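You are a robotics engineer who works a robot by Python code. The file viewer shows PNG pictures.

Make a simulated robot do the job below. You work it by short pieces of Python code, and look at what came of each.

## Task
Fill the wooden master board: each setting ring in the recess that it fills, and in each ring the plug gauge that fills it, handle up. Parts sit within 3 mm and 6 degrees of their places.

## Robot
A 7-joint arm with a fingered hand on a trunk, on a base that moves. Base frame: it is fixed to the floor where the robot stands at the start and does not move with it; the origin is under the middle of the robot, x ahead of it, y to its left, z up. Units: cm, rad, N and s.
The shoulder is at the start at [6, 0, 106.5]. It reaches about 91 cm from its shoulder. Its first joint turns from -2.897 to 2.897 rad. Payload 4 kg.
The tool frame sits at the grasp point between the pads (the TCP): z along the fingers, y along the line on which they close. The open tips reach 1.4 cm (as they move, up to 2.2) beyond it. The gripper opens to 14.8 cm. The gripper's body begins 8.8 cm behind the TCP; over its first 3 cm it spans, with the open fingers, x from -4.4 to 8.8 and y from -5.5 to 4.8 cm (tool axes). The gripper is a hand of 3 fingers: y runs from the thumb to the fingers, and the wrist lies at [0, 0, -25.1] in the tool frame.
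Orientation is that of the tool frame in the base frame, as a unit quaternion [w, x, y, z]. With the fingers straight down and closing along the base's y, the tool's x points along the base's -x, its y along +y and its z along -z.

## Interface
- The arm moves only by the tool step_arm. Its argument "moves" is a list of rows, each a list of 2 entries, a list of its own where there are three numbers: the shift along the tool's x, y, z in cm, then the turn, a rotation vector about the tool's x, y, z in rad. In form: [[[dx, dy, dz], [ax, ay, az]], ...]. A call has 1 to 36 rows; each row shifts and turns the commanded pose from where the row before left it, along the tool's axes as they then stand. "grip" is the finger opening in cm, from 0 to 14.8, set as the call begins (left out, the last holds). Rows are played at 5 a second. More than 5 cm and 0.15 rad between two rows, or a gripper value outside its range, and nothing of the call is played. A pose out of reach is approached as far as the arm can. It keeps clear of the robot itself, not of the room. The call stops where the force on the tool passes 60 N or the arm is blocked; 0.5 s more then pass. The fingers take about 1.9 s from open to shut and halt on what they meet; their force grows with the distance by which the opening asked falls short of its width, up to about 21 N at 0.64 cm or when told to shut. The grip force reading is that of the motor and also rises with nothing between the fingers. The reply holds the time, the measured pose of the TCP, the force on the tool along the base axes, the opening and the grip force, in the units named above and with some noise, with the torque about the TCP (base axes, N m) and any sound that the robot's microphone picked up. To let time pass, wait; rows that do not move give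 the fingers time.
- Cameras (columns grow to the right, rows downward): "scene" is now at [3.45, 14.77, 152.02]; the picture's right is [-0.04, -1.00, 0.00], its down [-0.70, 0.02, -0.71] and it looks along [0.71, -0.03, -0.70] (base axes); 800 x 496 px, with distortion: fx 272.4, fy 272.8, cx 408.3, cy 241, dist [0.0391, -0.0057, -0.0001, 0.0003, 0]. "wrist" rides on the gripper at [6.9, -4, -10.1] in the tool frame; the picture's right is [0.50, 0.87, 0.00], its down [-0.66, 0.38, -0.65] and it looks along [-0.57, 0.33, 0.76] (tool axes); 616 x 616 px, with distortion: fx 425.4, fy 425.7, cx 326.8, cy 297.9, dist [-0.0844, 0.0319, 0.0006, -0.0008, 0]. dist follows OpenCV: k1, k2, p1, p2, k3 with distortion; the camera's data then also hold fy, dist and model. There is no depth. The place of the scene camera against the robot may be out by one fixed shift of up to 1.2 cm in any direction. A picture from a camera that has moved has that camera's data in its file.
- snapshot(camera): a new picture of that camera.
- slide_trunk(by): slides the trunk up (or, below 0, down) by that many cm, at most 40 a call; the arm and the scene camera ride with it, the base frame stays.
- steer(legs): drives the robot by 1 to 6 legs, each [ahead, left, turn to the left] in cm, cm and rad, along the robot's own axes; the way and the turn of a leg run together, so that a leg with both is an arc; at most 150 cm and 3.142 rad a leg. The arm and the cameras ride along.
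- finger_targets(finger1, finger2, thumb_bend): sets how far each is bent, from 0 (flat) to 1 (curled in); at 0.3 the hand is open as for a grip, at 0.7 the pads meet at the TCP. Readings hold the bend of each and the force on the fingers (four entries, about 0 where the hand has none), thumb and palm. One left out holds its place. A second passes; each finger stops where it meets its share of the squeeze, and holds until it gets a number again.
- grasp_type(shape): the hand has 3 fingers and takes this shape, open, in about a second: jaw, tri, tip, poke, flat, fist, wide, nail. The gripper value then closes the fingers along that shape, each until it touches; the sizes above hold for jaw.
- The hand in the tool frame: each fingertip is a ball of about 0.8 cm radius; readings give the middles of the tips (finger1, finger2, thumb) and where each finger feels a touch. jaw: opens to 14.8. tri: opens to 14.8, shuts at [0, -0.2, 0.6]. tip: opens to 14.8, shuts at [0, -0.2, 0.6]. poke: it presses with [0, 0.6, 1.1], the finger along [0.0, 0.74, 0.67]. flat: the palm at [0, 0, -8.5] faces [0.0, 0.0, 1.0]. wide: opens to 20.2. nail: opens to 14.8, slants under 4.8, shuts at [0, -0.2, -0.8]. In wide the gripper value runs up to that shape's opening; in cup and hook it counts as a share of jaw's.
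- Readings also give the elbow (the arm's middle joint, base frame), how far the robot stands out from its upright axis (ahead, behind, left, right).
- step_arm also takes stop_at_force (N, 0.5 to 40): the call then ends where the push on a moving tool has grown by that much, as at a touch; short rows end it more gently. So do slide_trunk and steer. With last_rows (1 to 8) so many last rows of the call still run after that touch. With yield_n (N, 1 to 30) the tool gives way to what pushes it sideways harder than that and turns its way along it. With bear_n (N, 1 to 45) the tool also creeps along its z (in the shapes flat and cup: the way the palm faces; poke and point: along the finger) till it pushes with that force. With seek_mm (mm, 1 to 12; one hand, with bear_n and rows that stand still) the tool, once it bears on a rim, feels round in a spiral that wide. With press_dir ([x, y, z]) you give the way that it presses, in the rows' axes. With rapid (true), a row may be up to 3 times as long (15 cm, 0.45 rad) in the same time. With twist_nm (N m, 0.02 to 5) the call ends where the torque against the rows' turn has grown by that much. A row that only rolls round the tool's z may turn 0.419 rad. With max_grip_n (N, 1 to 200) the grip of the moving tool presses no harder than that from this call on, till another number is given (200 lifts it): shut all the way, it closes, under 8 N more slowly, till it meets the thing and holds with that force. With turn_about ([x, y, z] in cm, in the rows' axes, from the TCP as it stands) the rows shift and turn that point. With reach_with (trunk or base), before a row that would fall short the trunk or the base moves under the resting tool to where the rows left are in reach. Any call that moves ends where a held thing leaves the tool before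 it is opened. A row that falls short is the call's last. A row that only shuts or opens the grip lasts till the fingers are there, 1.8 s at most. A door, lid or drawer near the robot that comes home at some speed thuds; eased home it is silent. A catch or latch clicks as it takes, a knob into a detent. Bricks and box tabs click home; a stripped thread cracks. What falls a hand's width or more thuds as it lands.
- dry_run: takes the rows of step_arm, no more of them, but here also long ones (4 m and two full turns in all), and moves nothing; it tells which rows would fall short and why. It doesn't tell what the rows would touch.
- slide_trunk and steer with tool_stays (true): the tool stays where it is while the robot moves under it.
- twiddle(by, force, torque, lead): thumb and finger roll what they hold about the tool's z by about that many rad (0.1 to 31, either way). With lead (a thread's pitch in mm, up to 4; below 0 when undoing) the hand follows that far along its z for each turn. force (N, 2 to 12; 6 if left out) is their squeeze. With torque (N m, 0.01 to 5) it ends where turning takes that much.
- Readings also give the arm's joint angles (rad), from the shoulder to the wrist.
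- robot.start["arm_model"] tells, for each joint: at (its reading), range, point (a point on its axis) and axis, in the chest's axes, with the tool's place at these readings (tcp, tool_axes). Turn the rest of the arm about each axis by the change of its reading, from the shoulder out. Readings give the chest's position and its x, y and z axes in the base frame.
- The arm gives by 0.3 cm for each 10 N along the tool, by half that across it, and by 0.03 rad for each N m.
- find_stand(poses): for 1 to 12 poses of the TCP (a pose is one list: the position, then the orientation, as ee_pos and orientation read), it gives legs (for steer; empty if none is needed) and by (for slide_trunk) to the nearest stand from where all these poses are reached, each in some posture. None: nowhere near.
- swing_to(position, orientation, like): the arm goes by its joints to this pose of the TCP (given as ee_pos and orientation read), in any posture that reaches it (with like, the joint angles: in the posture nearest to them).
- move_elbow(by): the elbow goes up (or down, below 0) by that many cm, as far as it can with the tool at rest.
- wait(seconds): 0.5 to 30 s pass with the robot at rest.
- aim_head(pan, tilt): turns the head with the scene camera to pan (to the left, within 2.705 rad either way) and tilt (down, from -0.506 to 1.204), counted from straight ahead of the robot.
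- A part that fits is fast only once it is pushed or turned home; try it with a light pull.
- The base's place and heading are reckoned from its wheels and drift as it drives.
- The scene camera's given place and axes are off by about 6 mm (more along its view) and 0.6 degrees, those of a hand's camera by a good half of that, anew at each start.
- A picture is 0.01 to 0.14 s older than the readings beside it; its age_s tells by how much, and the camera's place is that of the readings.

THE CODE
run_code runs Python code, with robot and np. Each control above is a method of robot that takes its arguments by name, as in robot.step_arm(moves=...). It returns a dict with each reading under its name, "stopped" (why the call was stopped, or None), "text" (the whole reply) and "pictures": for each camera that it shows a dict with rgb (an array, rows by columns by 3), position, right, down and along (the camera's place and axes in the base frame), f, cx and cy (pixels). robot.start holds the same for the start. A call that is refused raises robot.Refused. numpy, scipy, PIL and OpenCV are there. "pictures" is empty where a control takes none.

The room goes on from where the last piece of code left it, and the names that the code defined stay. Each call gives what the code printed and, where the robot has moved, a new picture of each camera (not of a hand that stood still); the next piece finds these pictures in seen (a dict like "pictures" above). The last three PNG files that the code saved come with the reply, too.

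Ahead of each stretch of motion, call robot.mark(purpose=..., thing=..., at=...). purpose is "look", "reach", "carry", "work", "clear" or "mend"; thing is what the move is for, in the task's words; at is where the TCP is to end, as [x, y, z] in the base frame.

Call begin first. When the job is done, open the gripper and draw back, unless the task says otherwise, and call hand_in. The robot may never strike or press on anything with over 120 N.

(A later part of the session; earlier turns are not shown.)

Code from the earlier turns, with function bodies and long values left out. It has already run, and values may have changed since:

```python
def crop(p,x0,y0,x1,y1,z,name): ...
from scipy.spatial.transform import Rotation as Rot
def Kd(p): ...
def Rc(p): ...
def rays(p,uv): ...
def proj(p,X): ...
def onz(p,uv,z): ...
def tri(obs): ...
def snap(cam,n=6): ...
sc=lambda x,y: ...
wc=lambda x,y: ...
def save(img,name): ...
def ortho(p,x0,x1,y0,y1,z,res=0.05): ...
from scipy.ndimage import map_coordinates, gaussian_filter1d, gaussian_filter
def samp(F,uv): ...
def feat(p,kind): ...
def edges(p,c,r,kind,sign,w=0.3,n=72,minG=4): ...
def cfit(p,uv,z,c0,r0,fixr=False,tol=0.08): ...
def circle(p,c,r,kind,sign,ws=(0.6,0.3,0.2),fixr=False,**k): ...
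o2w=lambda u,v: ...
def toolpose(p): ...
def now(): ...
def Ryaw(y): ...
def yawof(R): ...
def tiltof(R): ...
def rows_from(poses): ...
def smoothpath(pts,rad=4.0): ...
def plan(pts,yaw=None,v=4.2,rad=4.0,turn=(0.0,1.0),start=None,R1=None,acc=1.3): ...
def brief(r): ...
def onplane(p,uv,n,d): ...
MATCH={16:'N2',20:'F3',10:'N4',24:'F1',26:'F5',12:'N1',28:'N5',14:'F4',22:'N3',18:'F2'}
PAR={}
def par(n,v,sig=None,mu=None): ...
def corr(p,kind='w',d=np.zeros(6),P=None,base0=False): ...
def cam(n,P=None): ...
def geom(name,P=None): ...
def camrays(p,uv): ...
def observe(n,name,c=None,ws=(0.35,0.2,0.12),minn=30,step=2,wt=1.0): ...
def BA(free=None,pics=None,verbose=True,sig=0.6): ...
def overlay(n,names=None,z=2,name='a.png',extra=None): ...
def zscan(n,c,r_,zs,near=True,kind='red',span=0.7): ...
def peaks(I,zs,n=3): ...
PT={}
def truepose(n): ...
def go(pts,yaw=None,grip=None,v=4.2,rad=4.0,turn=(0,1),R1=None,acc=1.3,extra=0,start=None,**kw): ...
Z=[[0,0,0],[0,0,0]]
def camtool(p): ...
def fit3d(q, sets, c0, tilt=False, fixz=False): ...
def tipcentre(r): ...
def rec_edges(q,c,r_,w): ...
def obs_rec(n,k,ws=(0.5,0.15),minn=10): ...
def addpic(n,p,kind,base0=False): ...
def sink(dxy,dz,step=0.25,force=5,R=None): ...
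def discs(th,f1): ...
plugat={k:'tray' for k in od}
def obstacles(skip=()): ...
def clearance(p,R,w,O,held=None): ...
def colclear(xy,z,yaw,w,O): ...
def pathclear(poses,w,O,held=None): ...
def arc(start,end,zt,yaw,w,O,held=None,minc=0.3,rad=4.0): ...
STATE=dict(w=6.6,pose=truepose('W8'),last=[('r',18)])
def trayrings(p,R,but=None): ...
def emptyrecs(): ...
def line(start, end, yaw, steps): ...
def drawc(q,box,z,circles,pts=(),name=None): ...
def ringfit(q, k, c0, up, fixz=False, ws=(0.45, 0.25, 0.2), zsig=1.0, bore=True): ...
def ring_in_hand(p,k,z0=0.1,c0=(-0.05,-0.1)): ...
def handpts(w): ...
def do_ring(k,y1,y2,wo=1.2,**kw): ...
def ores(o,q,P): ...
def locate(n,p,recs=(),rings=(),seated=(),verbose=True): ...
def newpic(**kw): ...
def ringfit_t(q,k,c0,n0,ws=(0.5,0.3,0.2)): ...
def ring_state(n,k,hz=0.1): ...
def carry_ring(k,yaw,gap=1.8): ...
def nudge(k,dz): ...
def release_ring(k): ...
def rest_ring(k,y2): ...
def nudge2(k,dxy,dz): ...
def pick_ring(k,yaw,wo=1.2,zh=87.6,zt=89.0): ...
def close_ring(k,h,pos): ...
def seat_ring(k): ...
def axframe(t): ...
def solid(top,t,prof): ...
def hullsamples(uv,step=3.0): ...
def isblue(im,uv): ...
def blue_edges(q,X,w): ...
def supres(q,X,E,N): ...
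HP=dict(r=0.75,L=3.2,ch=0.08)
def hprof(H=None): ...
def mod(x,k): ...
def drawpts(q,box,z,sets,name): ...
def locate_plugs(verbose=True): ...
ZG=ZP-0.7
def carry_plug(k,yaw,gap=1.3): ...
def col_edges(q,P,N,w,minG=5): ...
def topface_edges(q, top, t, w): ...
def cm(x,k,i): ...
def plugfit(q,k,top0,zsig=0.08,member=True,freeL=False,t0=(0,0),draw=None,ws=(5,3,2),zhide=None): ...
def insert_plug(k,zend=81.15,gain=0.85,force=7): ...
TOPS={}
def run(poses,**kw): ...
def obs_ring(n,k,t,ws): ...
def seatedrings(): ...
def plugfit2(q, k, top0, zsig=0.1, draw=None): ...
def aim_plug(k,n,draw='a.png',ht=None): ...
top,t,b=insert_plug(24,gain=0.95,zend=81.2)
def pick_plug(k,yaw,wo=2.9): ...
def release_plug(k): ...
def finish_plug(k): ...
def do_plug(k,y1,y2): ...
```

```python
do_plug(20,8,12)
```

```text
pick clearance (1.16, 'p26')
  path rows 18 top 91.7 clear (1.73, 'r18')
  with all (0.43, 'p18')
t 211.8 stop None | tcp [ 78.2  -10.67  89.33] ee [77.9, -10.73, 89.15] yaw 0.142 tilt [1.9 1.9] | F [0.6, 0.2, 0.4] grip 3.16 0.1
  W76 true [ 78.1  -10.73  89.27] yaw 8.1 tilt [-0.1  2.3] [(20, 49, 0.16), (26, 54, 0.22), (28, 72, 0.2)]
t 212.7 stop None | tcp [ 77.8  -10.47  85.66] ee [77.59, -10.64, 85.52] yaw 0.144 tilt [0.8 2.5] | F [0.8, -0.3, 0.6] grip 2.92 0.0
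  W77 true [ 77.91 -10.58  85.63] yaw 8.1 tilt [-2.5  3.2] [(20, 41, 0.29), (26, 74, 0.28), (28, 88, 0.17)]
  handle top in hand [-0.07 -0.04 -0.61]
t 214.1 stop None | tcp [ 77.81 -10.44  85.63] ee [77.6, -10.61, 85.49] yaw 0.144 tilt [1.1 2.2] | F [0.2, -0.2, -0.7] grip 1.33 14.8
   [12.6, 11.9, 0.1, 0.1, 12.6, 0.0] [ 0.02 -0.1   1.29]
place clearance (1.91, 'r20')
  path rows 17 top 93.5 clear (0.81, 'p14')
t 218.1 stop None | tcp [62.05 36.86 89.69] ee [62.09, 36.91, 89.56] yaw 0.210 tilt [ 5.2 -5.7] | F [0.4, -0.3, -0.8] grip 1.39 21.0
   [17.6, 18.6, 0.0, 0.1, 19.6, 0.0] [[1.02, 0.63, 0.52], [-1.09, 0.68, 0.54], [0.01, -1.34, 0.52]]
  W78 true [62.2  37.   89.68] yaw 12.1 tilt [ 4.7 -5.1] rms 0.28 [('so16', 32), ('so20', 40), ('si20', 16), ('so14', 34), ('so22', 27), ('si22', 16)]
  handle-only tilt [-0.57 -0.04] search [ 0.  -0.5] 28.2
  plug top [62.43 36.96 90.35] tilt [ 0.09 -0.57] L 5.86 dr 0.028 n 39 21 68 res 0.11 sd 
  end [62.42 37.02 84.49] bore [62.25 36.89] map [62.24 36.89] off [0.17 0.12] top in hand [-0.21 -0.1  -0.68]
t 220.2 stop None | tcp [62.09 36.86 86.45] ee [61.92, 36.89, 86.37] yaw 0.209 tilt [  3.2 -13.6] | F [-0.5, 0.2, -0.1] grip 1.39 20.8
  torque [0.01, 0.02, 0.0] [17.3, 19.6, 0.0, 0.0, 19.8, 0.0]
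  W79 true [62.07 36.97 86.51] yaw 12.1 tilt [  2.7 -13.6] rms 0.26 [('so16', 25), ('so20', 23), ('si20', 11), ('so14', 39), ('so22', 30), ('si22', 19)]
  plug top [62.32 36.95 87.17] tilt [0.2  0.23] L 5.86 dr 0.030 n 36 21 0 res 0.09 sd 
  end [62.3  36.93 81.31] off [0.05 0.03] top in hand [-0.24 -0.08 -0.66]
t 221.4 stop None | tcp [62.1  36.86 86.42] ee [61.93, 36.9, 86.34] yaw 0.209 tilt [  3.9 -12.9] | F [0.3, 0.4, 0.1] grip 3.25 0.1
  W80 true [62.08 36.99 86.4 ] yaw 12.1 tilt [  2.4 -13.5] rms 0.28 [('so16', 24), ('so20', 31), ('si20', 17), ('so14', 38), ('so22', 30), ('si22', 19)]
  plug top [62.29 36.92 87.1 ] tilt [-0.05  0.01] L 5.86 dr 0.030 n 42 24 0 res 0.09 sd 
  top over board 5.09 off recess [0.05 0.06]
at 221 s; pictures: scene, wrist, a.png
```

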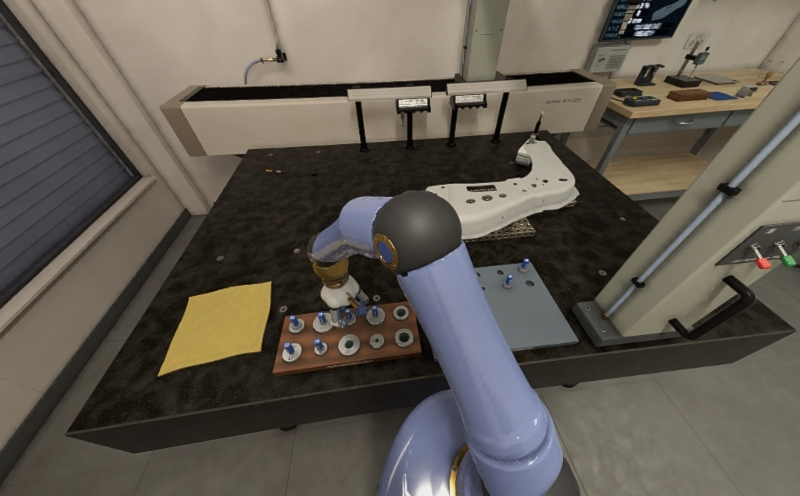

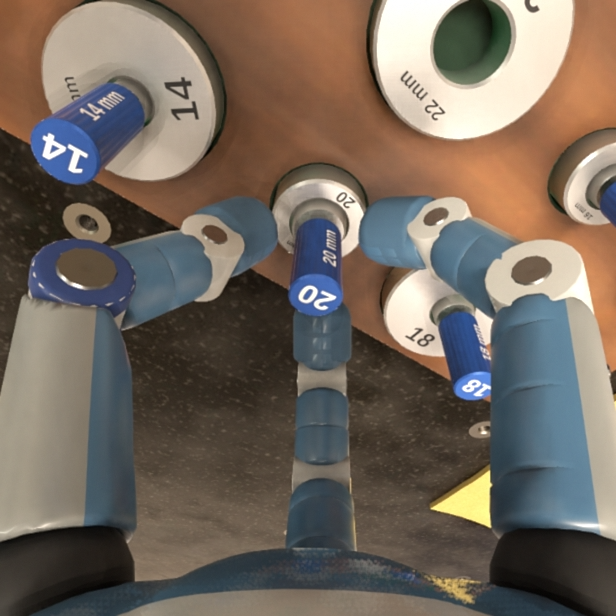

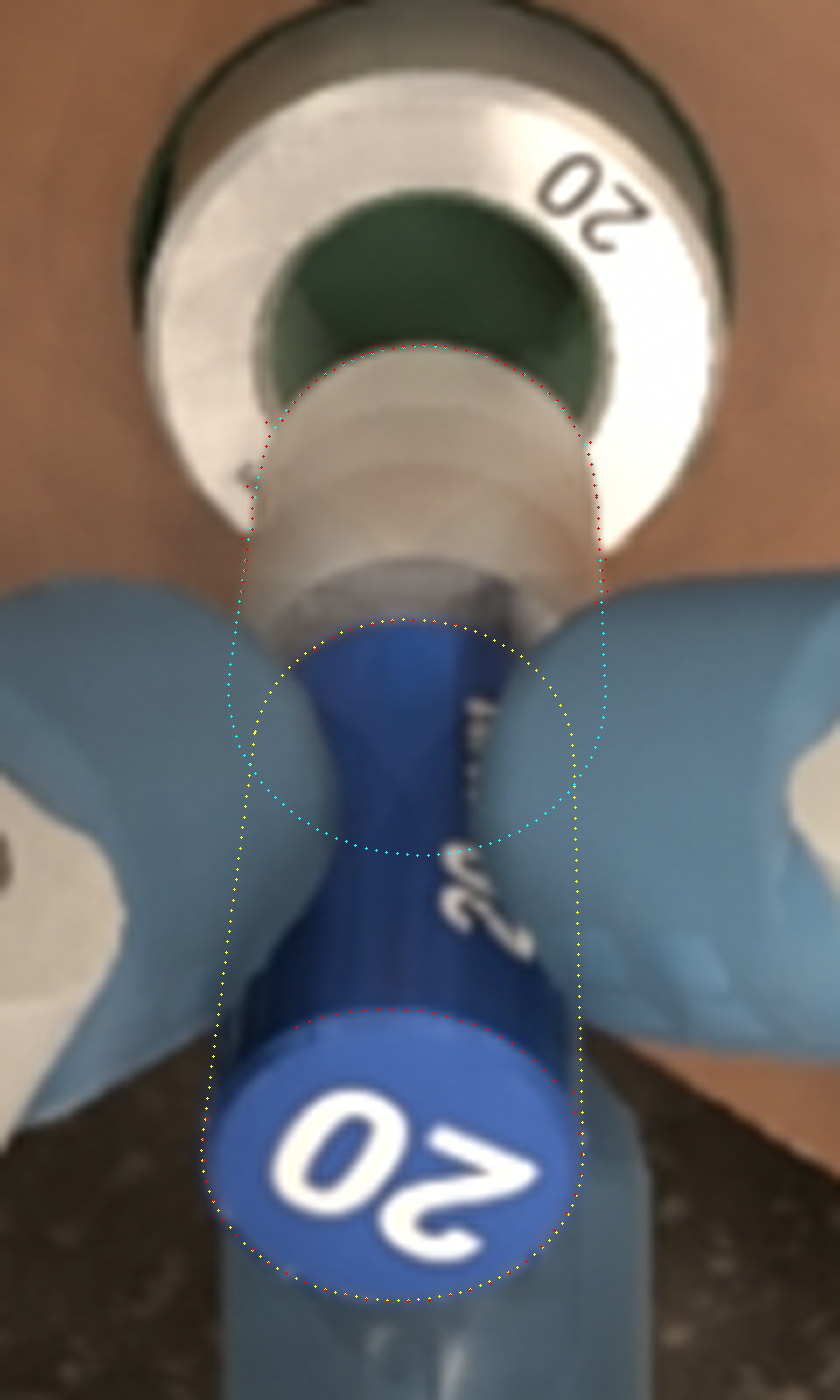

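```python
do_plug(22,15,15)
```

```text
pick clearance (1.87, 'p10')
  path rows 11 top 91.7 clear (1.87, 'p22')
  with all (0.3, 'p20')
t 224.1 stop None | tcp [70.54 11.6  89.38] ee [70.36, 11.56, 89.33] yaw 0.257 tilt [ 3.2 -0.2] | F [-0.3, -0.1, 0.9] grip 3.28 0.1
  W81 true [70.44 11.58 89.4 ] yaw 14.7 tilt [ 2.3 -0.2] [(10, 24, 0.14), (22, 24, 0.21)]
t 225.3 stop None | tcp [70.4  11.79 85.43] ee [70.28, 11.73, 85.41] yaw 0.266 tilt [ 2.5 -0.9] | F [0.3, -0.2, 0.4] grip 2.86 0.1
  W82 true [70.5  11.7  85.43] yaw 15.2 tilt [ 1.2 -1.1] [(10, 43, 0.13), (22, 32, 0.22)]
  handle top in hand [-0.03 -0.03 -0.8 ]
t 226.8 stop None | tcp [70.4  11.79 85.42] ee [70.28, 11.73, 85.4] yaw 0.266 tilt [ 2.6 -1.2] | F [-0.4, -0.3, -0.4] grip 1.18 14.7
   [13.7, 13.5, 0.0, 0.0, 13.5, 0.0] [0.09 0.05 1.26]
place clearance (1.7, 'r22')
  path rows 12 top 92.5 clear (1.4, 'p14')
t 229.6 stop None | tcp [54.81 36.4  89.96] ee [54.62, 36.35, 89.94] yaw 0.266 tilt [ 2. -1.] | F [0.3, -0.4, -0.9] grip 1.11 20.8
   [19.2, 18.6, 0.0, 0.1, 18.8, 0.0] [[1.24, 0.69, 0.52], [-1.07, 0.52, 0.47], [0.03, -1.04, 0.43]]
  W83 true [54.77 36.34 89.96] yaw 15.2 tilt [ 4.6 -3.6] rms 0.26 [('so10', 43), ('si10', 24), ('so24', 39), ('so14', 41), ('so22', 34), ('si22', 16), ('so18', 31)]
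  handle-only tilt [-0.51  0.64] search [-0.5  1. ] 31.1
  plug top [54.77 36.51 90.83] tilt [-0.67  0.95] L 5.86 dr 0.035 n 41 21 72 res 0.13 sd 
  end [54.84 36.41 84.97] bore [54.9  36.21] map [54.91 36.21] off [-0.06  0.2 ] top in hand [-0.05  0.16 -0.88]
t 231.9 stop None | tcp [54.97 36.02 86.23] ee [54.79, 35.92, 86.24] yaw 0.262 tilt [-6.  23.5] | F [-1.2, 0.9, 0.3] grip 1.12 21.2
  torque [0.05, 0.0, 0.0] [19.9, 19.4, 0.1, 0.0, 18.2, 0.1]
  W84 true [54.96 36.02 86.21] yaw 14.9 tilt [-6.8 20.9] rms 0.24 [('so20', 24), ('so10', 47), ('si10', 24), ('so24', 36), ('so22', 25), ('si22', 8), ('so18', 31)]
  plug top [54.97 36.17 87.09] tilt [-0.34 -0.44] L 5.86 dr 0.030 n 36 21 0 res 0.13 sd 
  end [55.01 36.21 81.23] off [0.1 0. ] top in hand [-0.05  0.16 -0.88]
t 233.4 stop None | tcp [54.92 36.03 85.89] ee [54.81, 35.98, 86.02] yaw 0.259 tilt [-7.9 21.3] | F [-0.2, 0.1, -1.0] grip 3.07 0.0
  W85 true [54.95 35.99 86.11] yaw 14.9 tilt [-8.2 20.1] rms 0.26 [('so16', 32), ('so20', 40), ('so10', 47), ('si10', 24), ('so24', 36), ('so22', 27), ('si22', 18), ('so18', 36)]
  plug top [54.95 36.22 87.1 ] tilt [ 0.1  -0.23] L 5.86 dr 0.030 n 42 22 0 res 0.08 sd 
  top over board 5.09 off recess [0.08 0.01]
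at 233 s; pictures: scene, wrist, a.png
```

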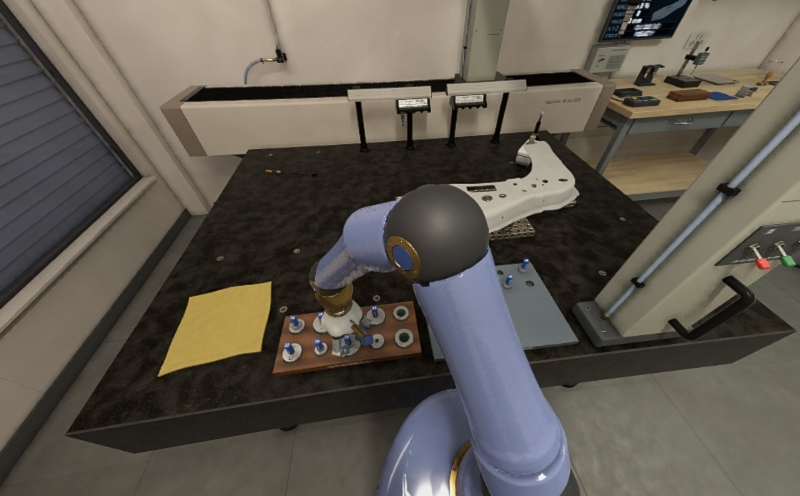

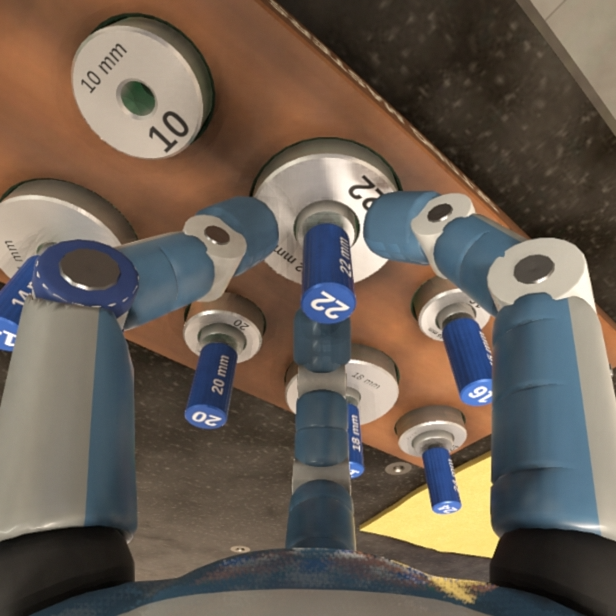

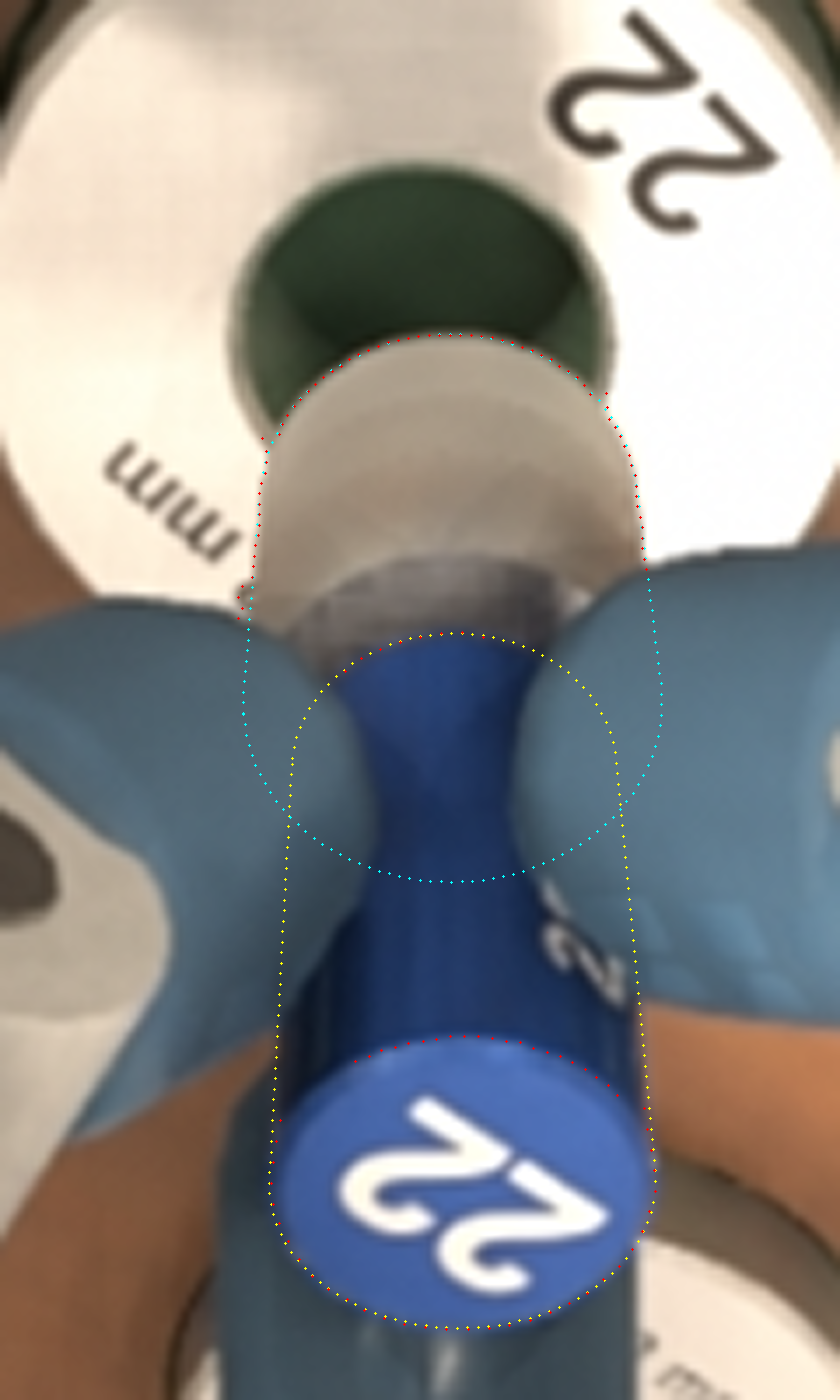

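```python
do_plug(10,15,15)
```

```text
pick clearance (9, '')
  path rows 12 top 91.7 clear (1.68, 'r22')
  with all (0.32, 'p22')
t 236.1 stop None | tcp [76.04 12.25 89.29] ee [75.91, 12.1, 89.15] yaw 0.263 tilt [-3.8 -1.7] | F [0.4, -0.1, 0.5] grip 3.06 0.1
  W86 true [76.11 12.1  89.35] yaw 15.1 tilt [-3.6 -1.9] [(10, 51, 0.08)]
t 237.4 stop None | tcp [75.87 12.17 85.56] ee [75.93, 12.15, 85.53] yaw 0.262 tilt [-2.  -3.1] | F [0.6, 0.0, 0.3] grip 2.86 0.0
  W87 true [75.92 12.17 85.51] yaw 15.0 tilt [-1.4 -3.2] [(10, 37, 0.18)]
  handle top in hand [-0.1  -0.05 -0.73]
t 238.7 stop None | tcp [75.86 12.16 85.56] ee [75.93, 12.14, 85.53] yaw 0.262 tilt [-1.9 -3.3] | F [0.4, 0.1, -0.8] grip 1.03 21.2
   [18.6, 18.2, 0.1, 0.0, 18.9, 0.0] [-0.1   0.28  1.32]
place clearance (1.78, 'r10')
  path rows 11 top 92.5 clear (1.45, 'r10')
t 241.4 stop None | tcp [55.46 29.02 89.89] ee [55.28, 29.09, 89.74] yaw 0.263 tilt [5.5 3.2] | F [0.4, 0.5, -0.7] grip 1.02 20.8
   [18.4, 18.8, 0.0, 0.1, 17.8, 0.0] [[1.15, 0.7, 0.64], [-1.28, 0.77, 0.52], [-0.06, -1.04, 0.54]]
  W88 true [55.44 29.05 89.83] yaw 15.0 tilt [6.2 2.9] rms 0.23 [('so10', 44), ('si10', 24), ('so26', 48), ('si26', 24), ('so28', 37), ('si28', 24), ('so18', 41)]
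  handle-only tilt [-0.95 -8.41] search [ 0.5 -3. ] 27.2
  plug top [55.72 28.98 90.58] tilt [ 0.34 -2.2 ] L 5.86 dr 0.027 n 7 5 42 res 0.29 sd 
  end [55.68 29.2  84.72] bore [55.55 29.02] map [55.55 29.04] off [0.13 0.19] top in hand [-0.25 -0.14 -0.75]
t 243.9 stop stopped in row 10: the force on the tool changed by as much as was asked; the commanded pose now lies on the row's line, as far along as the tool got | tcp [55.27 29.01 86.93] ee [55.12, 28.95, 86.78] yaw 0.262 tilt [ 13.5 -33. ] | F [0.4, -0.2, -0.5] grip 1.04 20.7
  torque [0.01, 0.01, 0.01] [20.9, 20.5, 0.0, 0.0, 18.2, 0.0]
  W89 true [55.29 29.09 86.86] yaw 15.0 tilt [ 12.4 -33. ] rms 0.56 [('so10', 22), ('si10', 18), ('so26', 38), ('si26', 24), ('so28', 41), ('si28', 24), ('so18', 38)]
  plug top [55.74 29.04 87.61] tilt [-0.29  0.85] L 5.86 dr 0.030 n 9 5 0 res 0.10 sd 
  end [55.77 28.95 81.75] off [ 0.22 -0.07] top in hand [-0.42 -0.2  -0.74]
NOT IN
at 244 s; pictures: scene, wrist, a.png
```

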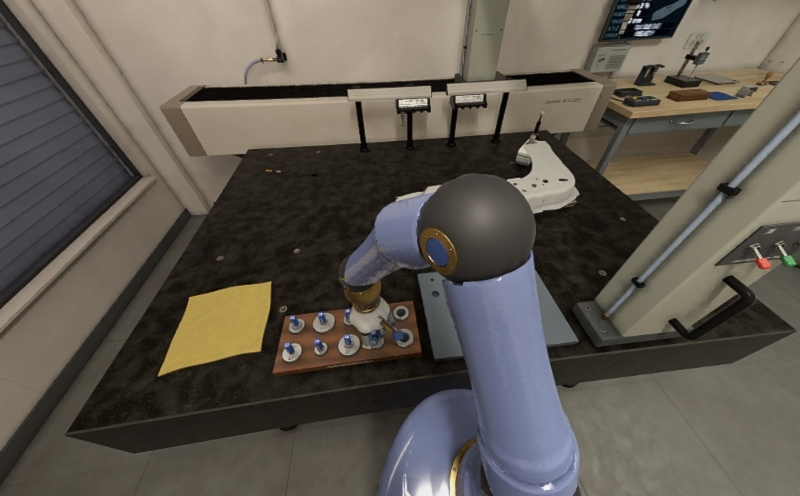

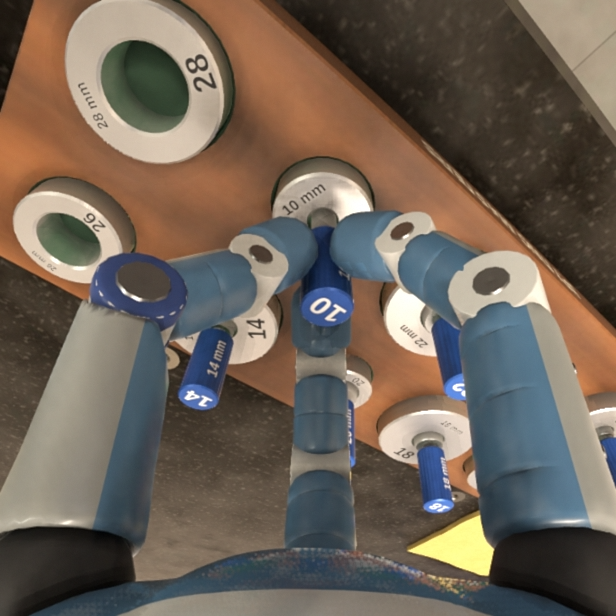

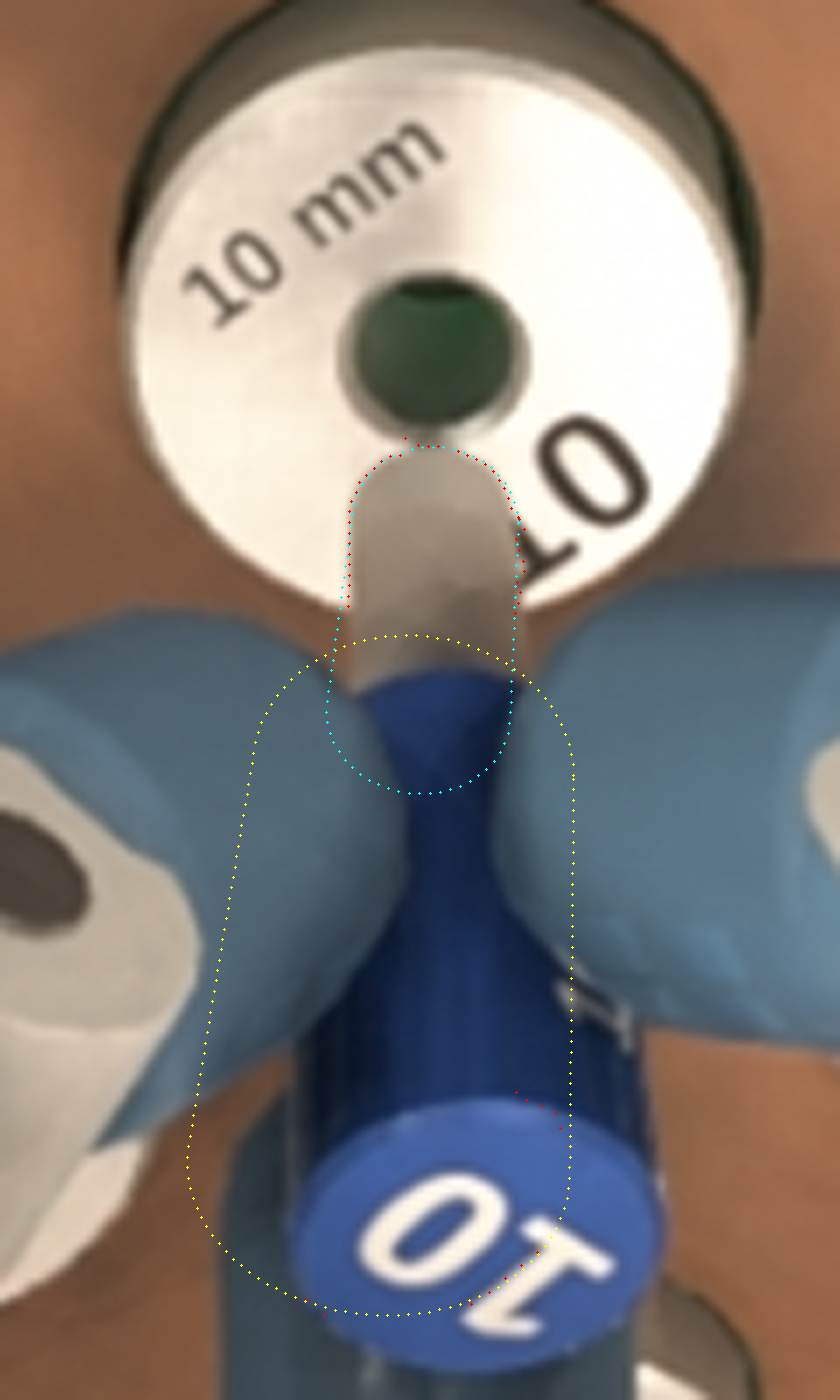

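```python
def find_top(q,top0):
    # the bright blue top face: slide its outline over the picture
    im=np.asarray(q['rgb'],np.float32); F=gaussian_filter(im[...,2]-im[...,1],0.8); B=gaussian_filter(im[...,2],0.8)
    P,N=hullsamples(proj(q,solid(top0,[0,0],[(HP['ch'],HP['r'])])),2.0); best=None
    for du in range(-24,25):
        for dv in range(-24,25):
            Q=P+[du,dv]; g=np.clip(samp(B,Q-N*1.5)-samp(B,Q+N*1.5),-10,30)*(samp(F,Q-N*1.5)>25)+np.clip(samp(F,Q-N*1.5)-samp(F,Q+N*1.5),-10,30)
            if best is None or g.mean()>best[0]: best=(g.mean(),du,dv)
    c=top0-[0,0,HP['ch']]; return onz(q,proj(q,c)[0]+best[1:],c[2])[0]+[0,0,HP['ch']],best
for n in ('W88','W89'):
    p,R=truepose(n); q=cam(n); t0,best=find_top(q,p+R@np.array([-0.1,0,-0.8])); print(n,t0,best)
    if n=='W88': top,t,b,v=plugfit2(q,10,t0,draw='b.png')
    else: top,t,b,v=plugfit(q,10,t0,member=False,zsig=0.12,ws=(5,3,2),draw='a.png')
    print('  end',b,'in hand',R.T@(top-p),R.T@axframe(t)[:,2],'ring',ringfit(q,10,np.r_[PAR['s10'],PAR['zs']],1,fixz=False,ws=(0.25,0.2),bore=False))
```

```text
W88 [55.67 29.5  90.63] (np.float32(51.762955), 7, 10)
  handle-only tilt [0.5  2.63] search [0.  3.5] 27.5
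  plug top [55.62 29.48 90.68] tilt [-0.24  3.35] L 5.86 dr 0.028 n 34 20 48 res 0.15 sd 
  end [55.65 29.14 84.83] in hand [-0.29  0.37 -0.85] [-0.02  0.06 -1.  ] ring (array([55.51, 29.  , 83.13]), 0.004020878115443716, 106, 118)
W89 [55.53 29.54 87.66] (np.float32(50.050564), 6, 10)
  plug top [55.57 29.6  87.59] tilt [-0.74  2.82] L 5.86 dr 0.030 n 31 20 0 res 0.12 sd 
  end [55.65 29.31 81.73] in hand [-0.41  0.4  -0.74] [-0.    0.02 -1.  ] ring (array([55.43, 29.06, 83.18]), 0.003213752326335584, 58, 61)
at 244 s; pictures: b.png, a.png
```

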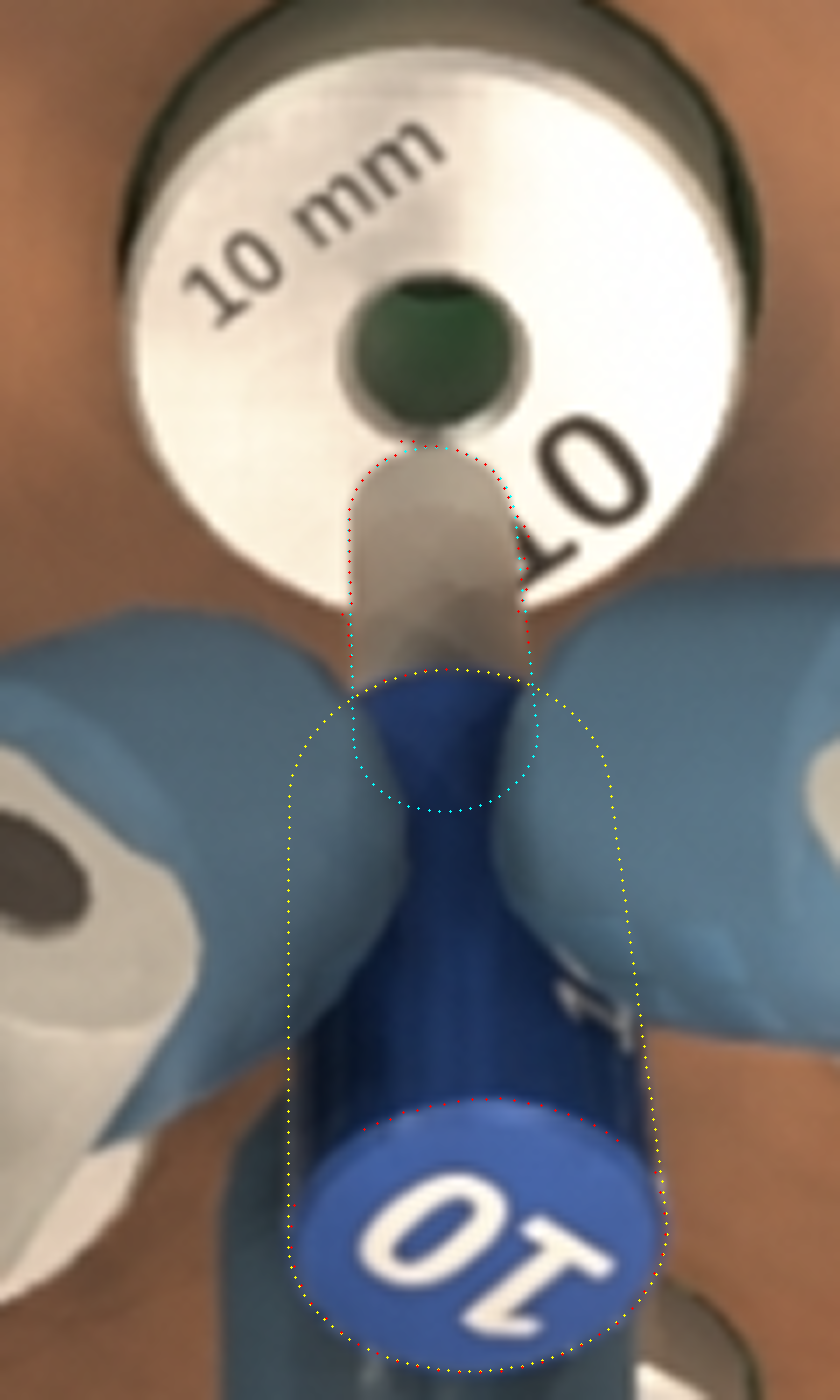

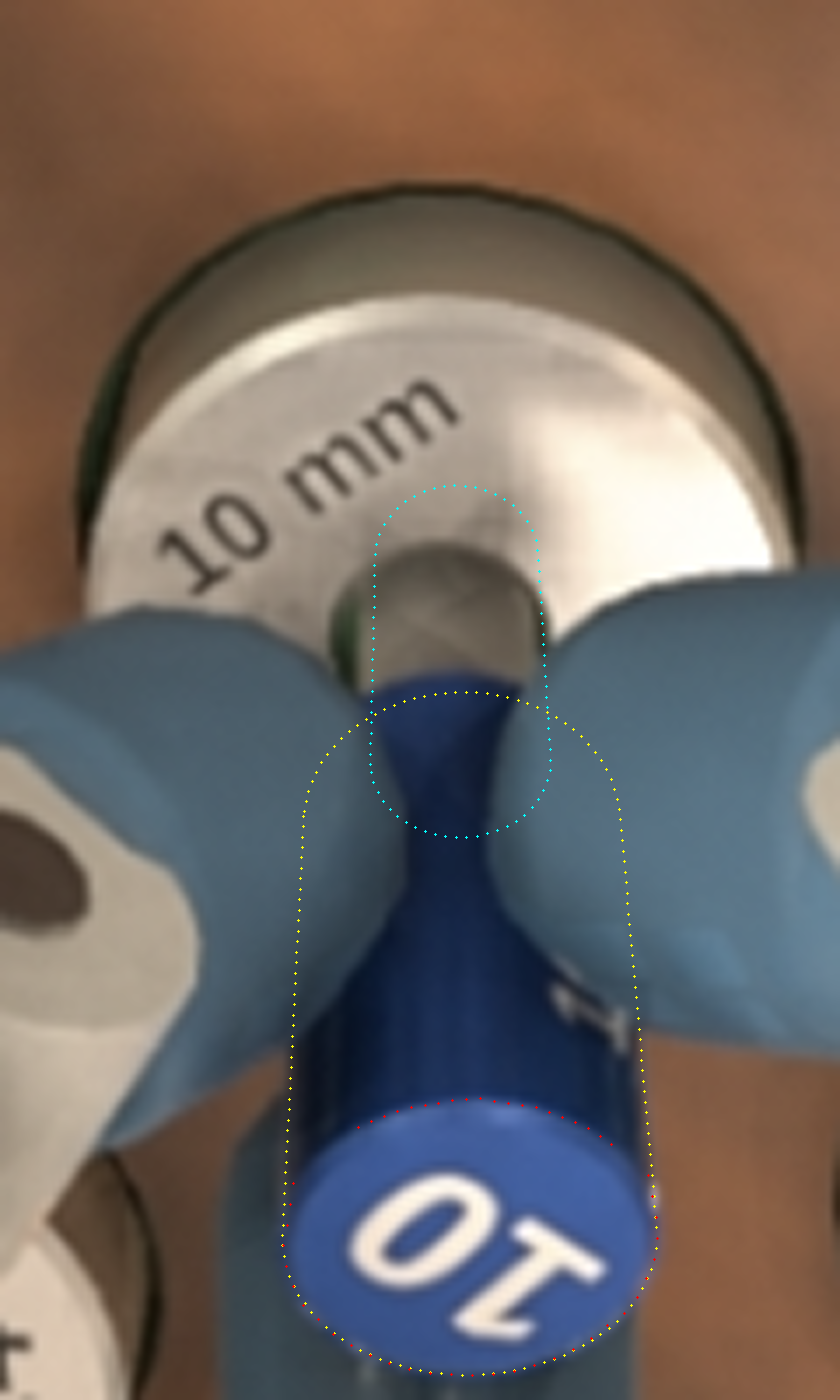

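```python
p,R=truepose('W89'); ht=np.array([-0.30,0.35,-0.85]); ax=np.array([-0.018,0.053,-1.]); ax/=np.linalg.norm(ax); hb=ht-5.86*ax
b0=p+R@hb; a=R@ax; print(b0,np.degrees(a[:2]))
rv=np.cross(a,[0,0,1.]); hole=np.array([55.53,29.04]); poses=[]
for w,z in [(0,b0[2]),(0.2,b0[2]),(0.5,b0[2]),(0.8,b0[2]),(1,b0[2]-0.05),(1,b0[2]-0.25),(1,b0[2]-0.45),(1,81.22)]:
    Ri=Rot.from_rotvec(rv*w).as_matrix()@R; poses.append((np.r_[b0[:2]+(hole-b0[:2])*w,z]-Ri@hb,Ri))
robot.mark(purpose="mend",thing="plug gauge 10",at=poses[-1][0].round(1).tolist())
r=run(poses,stop_at_force=7); print(r['wrist_torque'])
n,W,p,R=newpic(recs=[]); q=cam(n)
t0,best=find_top(q,p+R@ht); top,t,b,v=plugfit(q,10,t0,member=False,zsig=0.12,t0=(R@ax)[:2],ws=(5,3,2),draw='a.png'); print(b,R.T@(top-p))
STATE.update(pose=(p,R),ht=R.T@(top-p),n=n)
```

```text
[55.53 29.01 81.87] [-0.5   5.08]
t 245.6 stop None | tcp [55.29 28.73 86.37] ee [55.14, 28.84, 86.28] yaw 0.260 tilt [ 1.4 52. ] | F [2.2, -0.2, 0.3] grip 1.04 21.1
[0.01, 0.0, -0.02]
  W90 true [55.31 28.76 86.37] yaw 14.9 tilt [-0.  51.9] rms 0.56 [('so10', 19), ('si10', 17), ('so26', 30), ('si26', 24), ('so28', 44), ('si28', 24), ('so18', 38)]
  plug top [55.57 29.28 87.12] tilt [-0.81 -0.74] L 5.86 dr 0.030 n 31 19 0 res 0.10 sd 
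[55.65 29.36 81.27] [-0.39  0.47 -0.73]
at 246 s; pictures: scene, wrist, a.png
```

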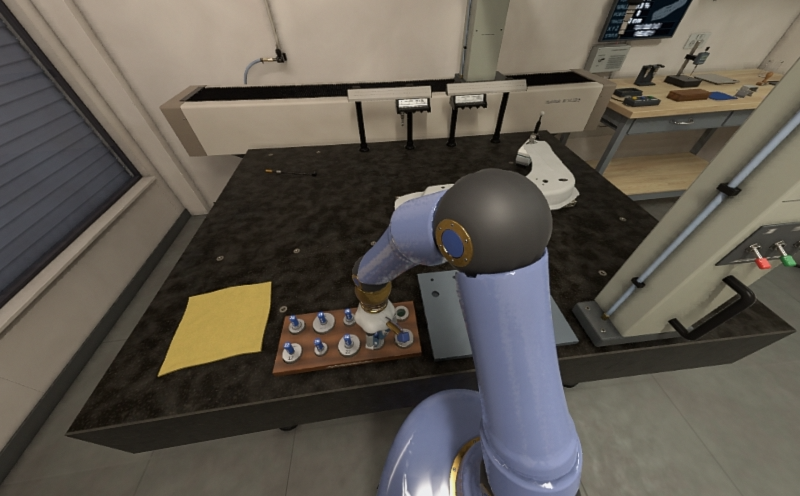

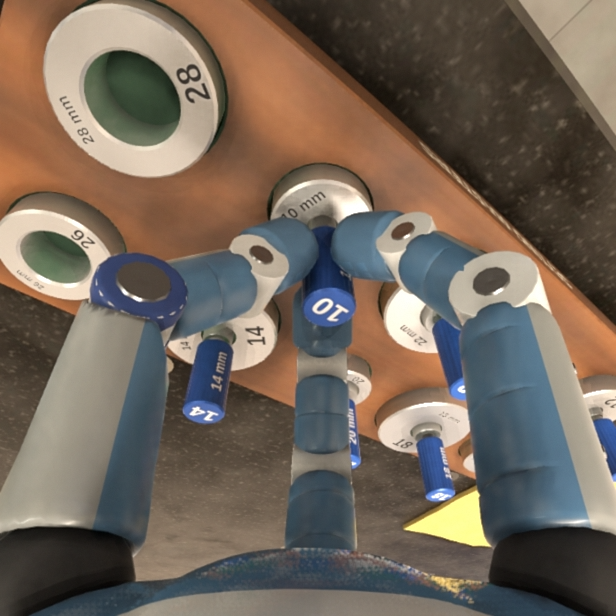

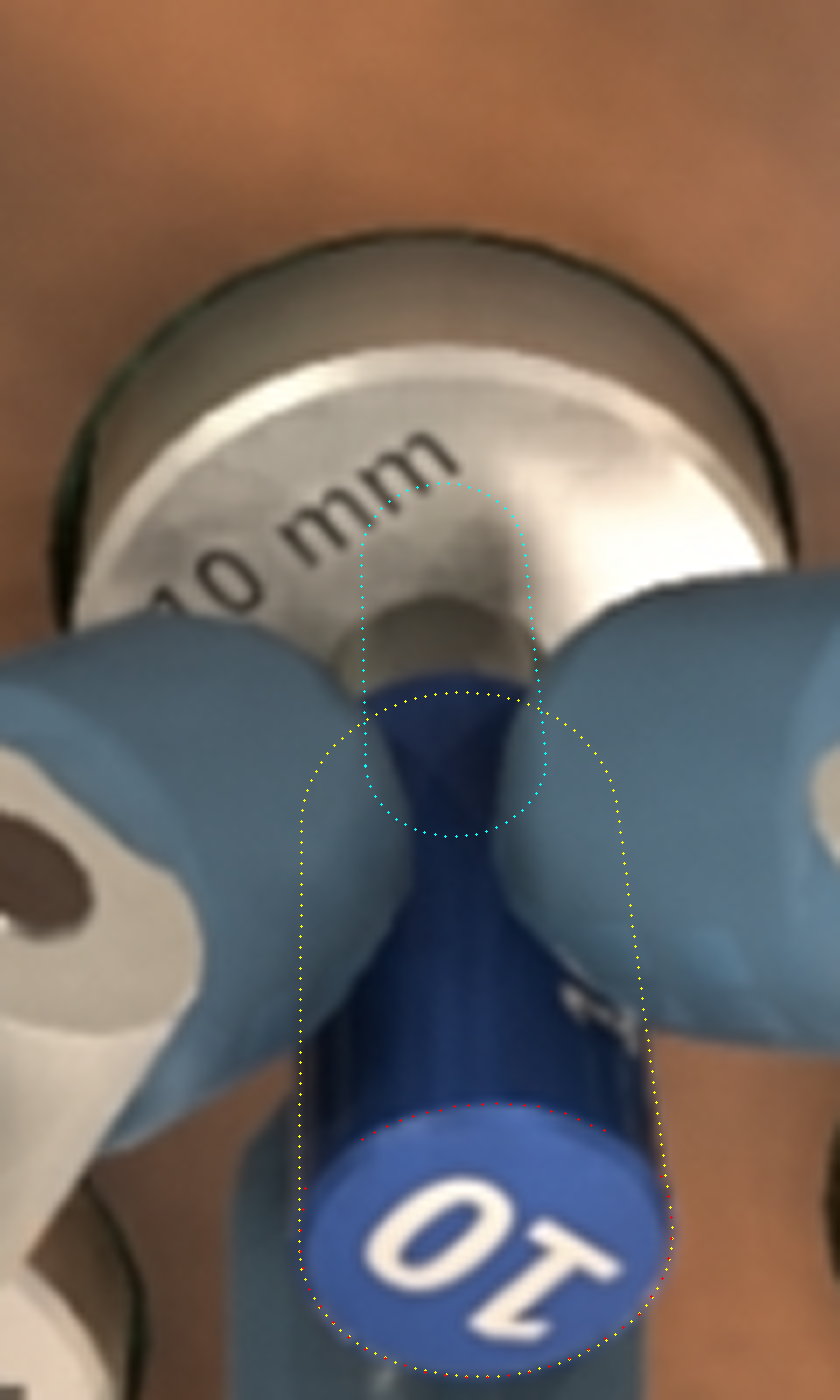

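```python
robot.mark(purpose="clear",thing="plug gauge 10",at=[55.3,28.8,91])
r=robot.step_arm(moves=[Z],grip=3.4); brief(r)
n,W,p,R=newpic(recs=[]); q=cam(n)
t0,best=find_top(q,np.r_[PAR['s10'],87.1]); top,t,b,v=plugfit(q,10,t0,member=False,zsig=0.3,ws=(5,3,2),draw='a.png'); print(b,PAR['N4'])
c,t_,e=ringfit_t(q,10,np.r_[PAR['s10'],83.0],[0,0],ws=(0.3,0.2)); print(c,np.degrees(t_),e)
plugat[10]='board'; STATE.update(pose=(p,R),w=3.35,last=[('p',10)],n=n); TOPS[10]=top
```

```text
t 246.9 stop None | tcp [55.29 28.74 86.34] ee [55.14, 28.85, 86.25] yaw 0.260 tilt [ 1.7 52.5] | F [-0.4, -0.3, -0.3] grip 3.45 0.1
  W91 true [55.3  28.77 86.28] yaw 14.9 tilt [ 1.6 52.2] rms 0.56 [('so10', 31), ('si10', 13), ('so26', 23), ('si26', 11), ('so28', 44), ('si28', 24), ('so14', 39), ('so22', 28), ('so18', 43)]
  plug top [55.46 29.09 87.1 ] tilt [-0.21 -0.11] L 5.86 dr 0.030 n 38 23 0 res 0.11 sd 
[55.48 29.1  81.24] [55.51 29.04]
[55.47 29.05 83.  ] [-0.2   0.75] 0.0071211330674141315
at 247 s; pictures: scene, wrist, a.png
```

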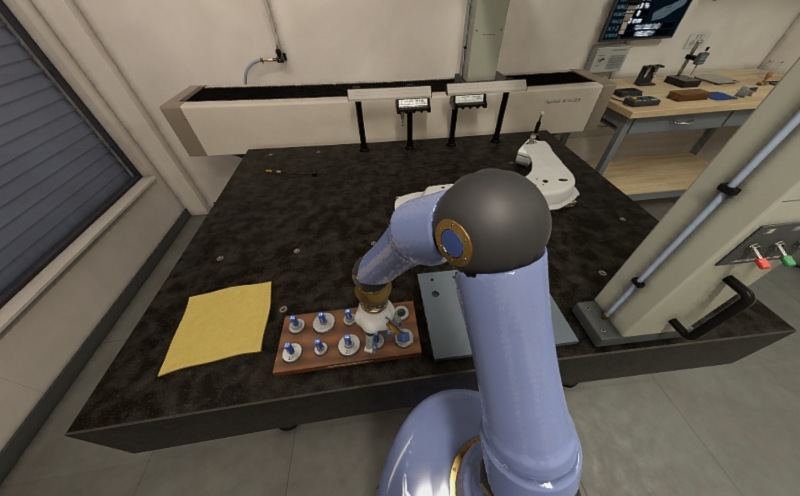

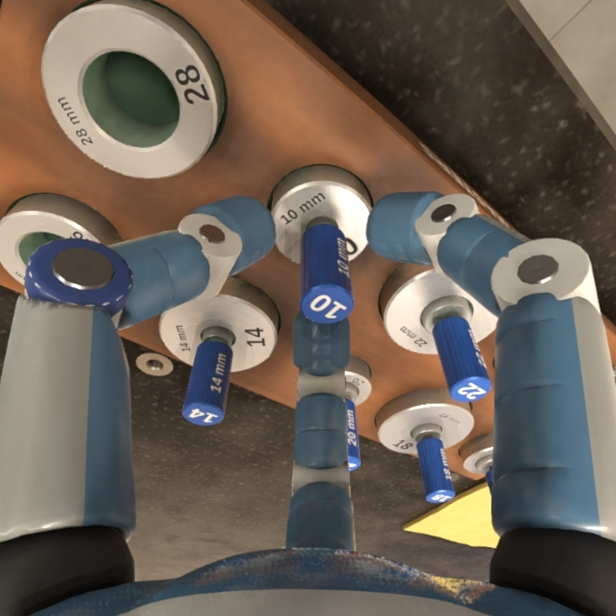

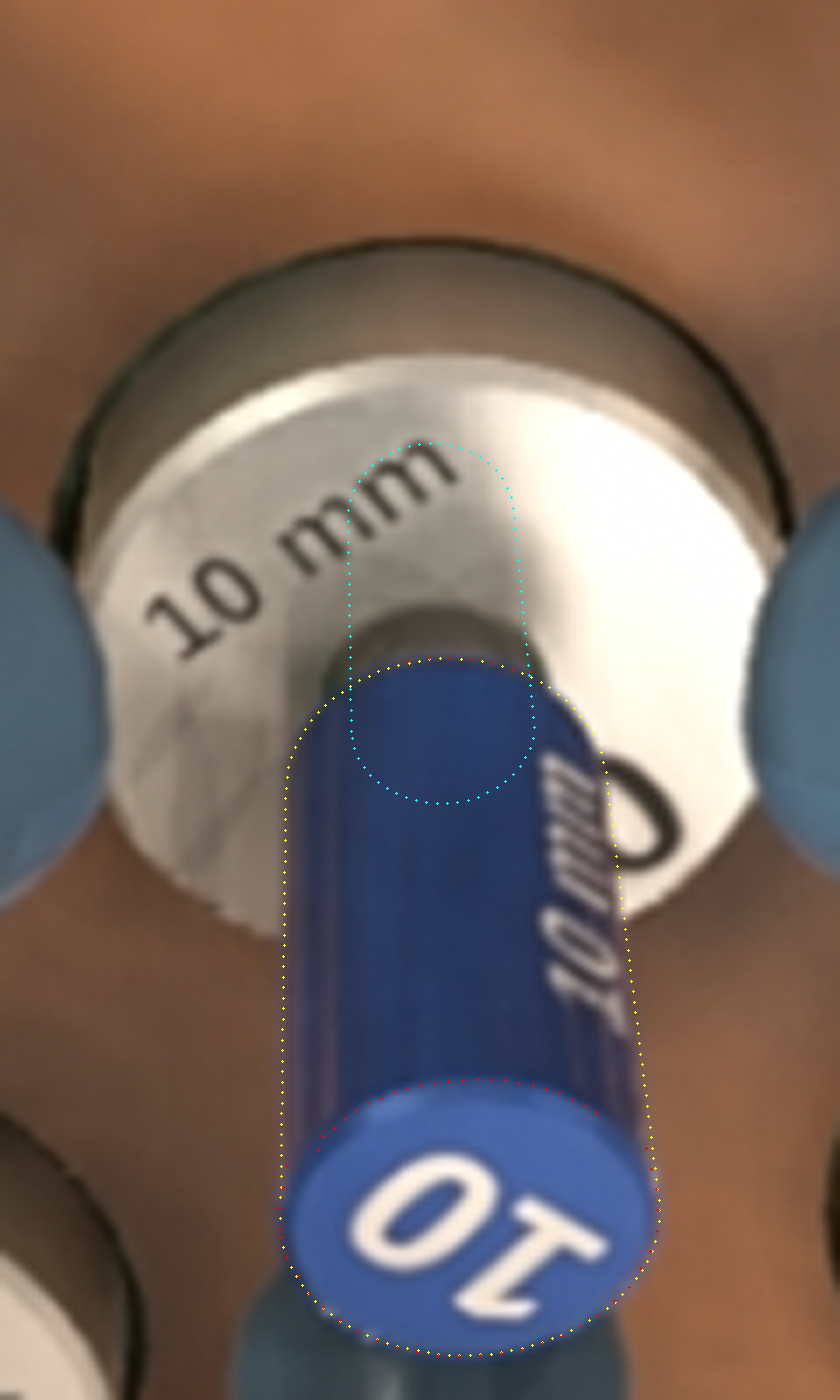

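```python
PAR['s10']=c[:2].copy()
def aim_plug(k,n,draw='a.png',ht=None):
    p,R=truepose(n); q=cam(n)
    t0,best=find_top(q,p+R@np.r_[-0.1,0,STATE['ht0'][2]-0.08]); print('  top found',best)
    top,t,b,v=plugfit2(q,k,t0,draw=draw)
    assert len(blue_edges(q,solid(top,t,hprof()),1.5)[0])>=25 and len(topface_edges(q,top,t,1.5)[0])>=15
    f=ringfit(q,k,np.r_[PAR['s%d'%k],PAR['zs']],1,fixz=True,ws=(0.25,0.2)); hole=f[0][:2] if f and f[2]>60 else PAR['s%d'%k]
    print('  end',b,'bore',hole,'map',PAR['s%d'%k],'off',b[:2]-hole,'top in hand',R.T@(top-p))
    STATE.update(pose=(p,R),hb=R.T@(b-p),ht=R.T@(top-p),ax=R.T@axframe(t)[:,2],hole=hole,n=n)
    return top,t,b
do_plug(26,15,15)
```

```text
pick clearance (4.39, 'p28')
  path rows 15 top 91.7 clear (1.87, 'r10')
  with all (0.24, 'p10')
t 250.3 stop None | tcp [ 72.49 -11.03  89.22] ee [72.44, -11.21, 89.13] yaw 0.264 tilt [-6.1  4.6] | F [0.4, -0.1, 0.5] grip 3.44 0.0
  W92 true [ 72.6  -11.2   89.18] yaw 15.1 tilt [-8.1  4.1] [(26, 45, 0.34), (28, 77, 0.15)]
t 251.4 stop None | tcp [ 72.43 -10.89  85.71] ee [72.28, -11.0, 85.55] yaw 0.265 tilt [ 5.3 -3. ] | F [-0.3, -0.2, -0.3] grip 2.76 0.0
  W93 true [ 72.44 -11.04  85.55] yaw 15.2 tilt [ 3.3 -3.4] [(26, 41, 0.25), (28, 55, 0.2)]
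  handle top in hand [-0.04 -0.07 -0.68]
t 252.9 stop None | tcp [ 72.4  -10.91  85.7 ] ee [72.26, -11.01, 85.54] yaw 0.265 tilt [ 5.6 -3.2] | F [0.7, -0.5, -0.4] grip 1.0 14.5
   [14.4, 13.7, 0.1, 0.1, 13.9, 0.0] [0.05 0.02 1.35]
place clearance (1.82, 'r26')
  path rows 13 top 92.5 clear (1.45, 'r26')
t 256.0 stop None | tcp [63.49 22.6  90.04] ee [63.52, 22.48, 89.98] yaw 0.260 tilt [4.2 0.9] | F [-0.8, -0.6, -1.2] grip 1.08 20.6
   [19.0, 19.0, 0.1, 0.0, 19.6, 0.1] [[1.23, 0.57, 0.48], [-1.08, 0.61, 0.55], [0.0, -1.2, 0.53]]
  W94 true [63.59 22.54 89.94] yaw 14.8 tilt [5.5 2.2] rms 0.27 [('so10', 32), ('so26', 41), ('si26', 16), ('so28', 29), ('si28', 15), ('so14', 24)]
  top found (np.float32(56.73378), 2, -1)
  handle-only tilt [-0.58 -0.33] search [-1.  0.] 28.7
  plug top [63.67 22.59 90.65] tilt [-0.91  0.16] L 5.86 dr 0.031 n 40 22 79 res 0.11 sd 
  end [63.77 22.58 84.79] bore [63.55 22.47] map [63.55 22.48] off [0.22 0.11] top in hand [-0.1   0.03 -0.71]
t 258.4 stop None | tcp [63.34 22.36 86.41] ee [63.11, 22.26, 86.31] yaw 0.258 tilt [-9.5  0.8] | F [-0.4, 0.7, 0.9] grip 1.08 20.7
  torque [0.01, 0.01, 0.01] [19.2, 19.9, 0.0, 0.0, 19.1, 0.0]
  W95 true [63.39 22.42 86.41] yaw 14.9 tilt [-7.4 -1.2] rms 0.26 [('so10', 26), ('so26', 22), ('si26', 9), ('so28', 32), ('si28', 19)]
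  plug top [63.51 22.49 87.1 ] tilt [-0.51 -0.29] L 5.86 dr 0.030 n 34 21 0 res 0.08 sd 
  end [63.56 22.52 81.24] off [0.01 0.05] top in hand [-0.12  0.04 -0.69]
t 259.6 stop None | tcp [63.39 22.33 86.29] ee [63.29, 22.26, 86.18] yaw 0.258 tilt [-7.9  3.2] | F [-0.2, 0.3, 0.5] grip 3.17 0.1
  W96 true [63.4  22.41 86.33] yaw 14.8 tilt [-5.9  0.8] rms 0.30 [('so10', 25), ('so26', 26), ('si26', 19), ('so28', 32), ('si28', 19), ('so14', 24)]
  plug top [63.52 22.47 87.11] tilt [-0.22 -0.11] L 5.86 dr 0.030 n 41 26 0 res 0.10 sd 
  top over board 5.10 off recess [ 0.   -0.05]
at 260 s; pictures: scene, wrist, a.png
```

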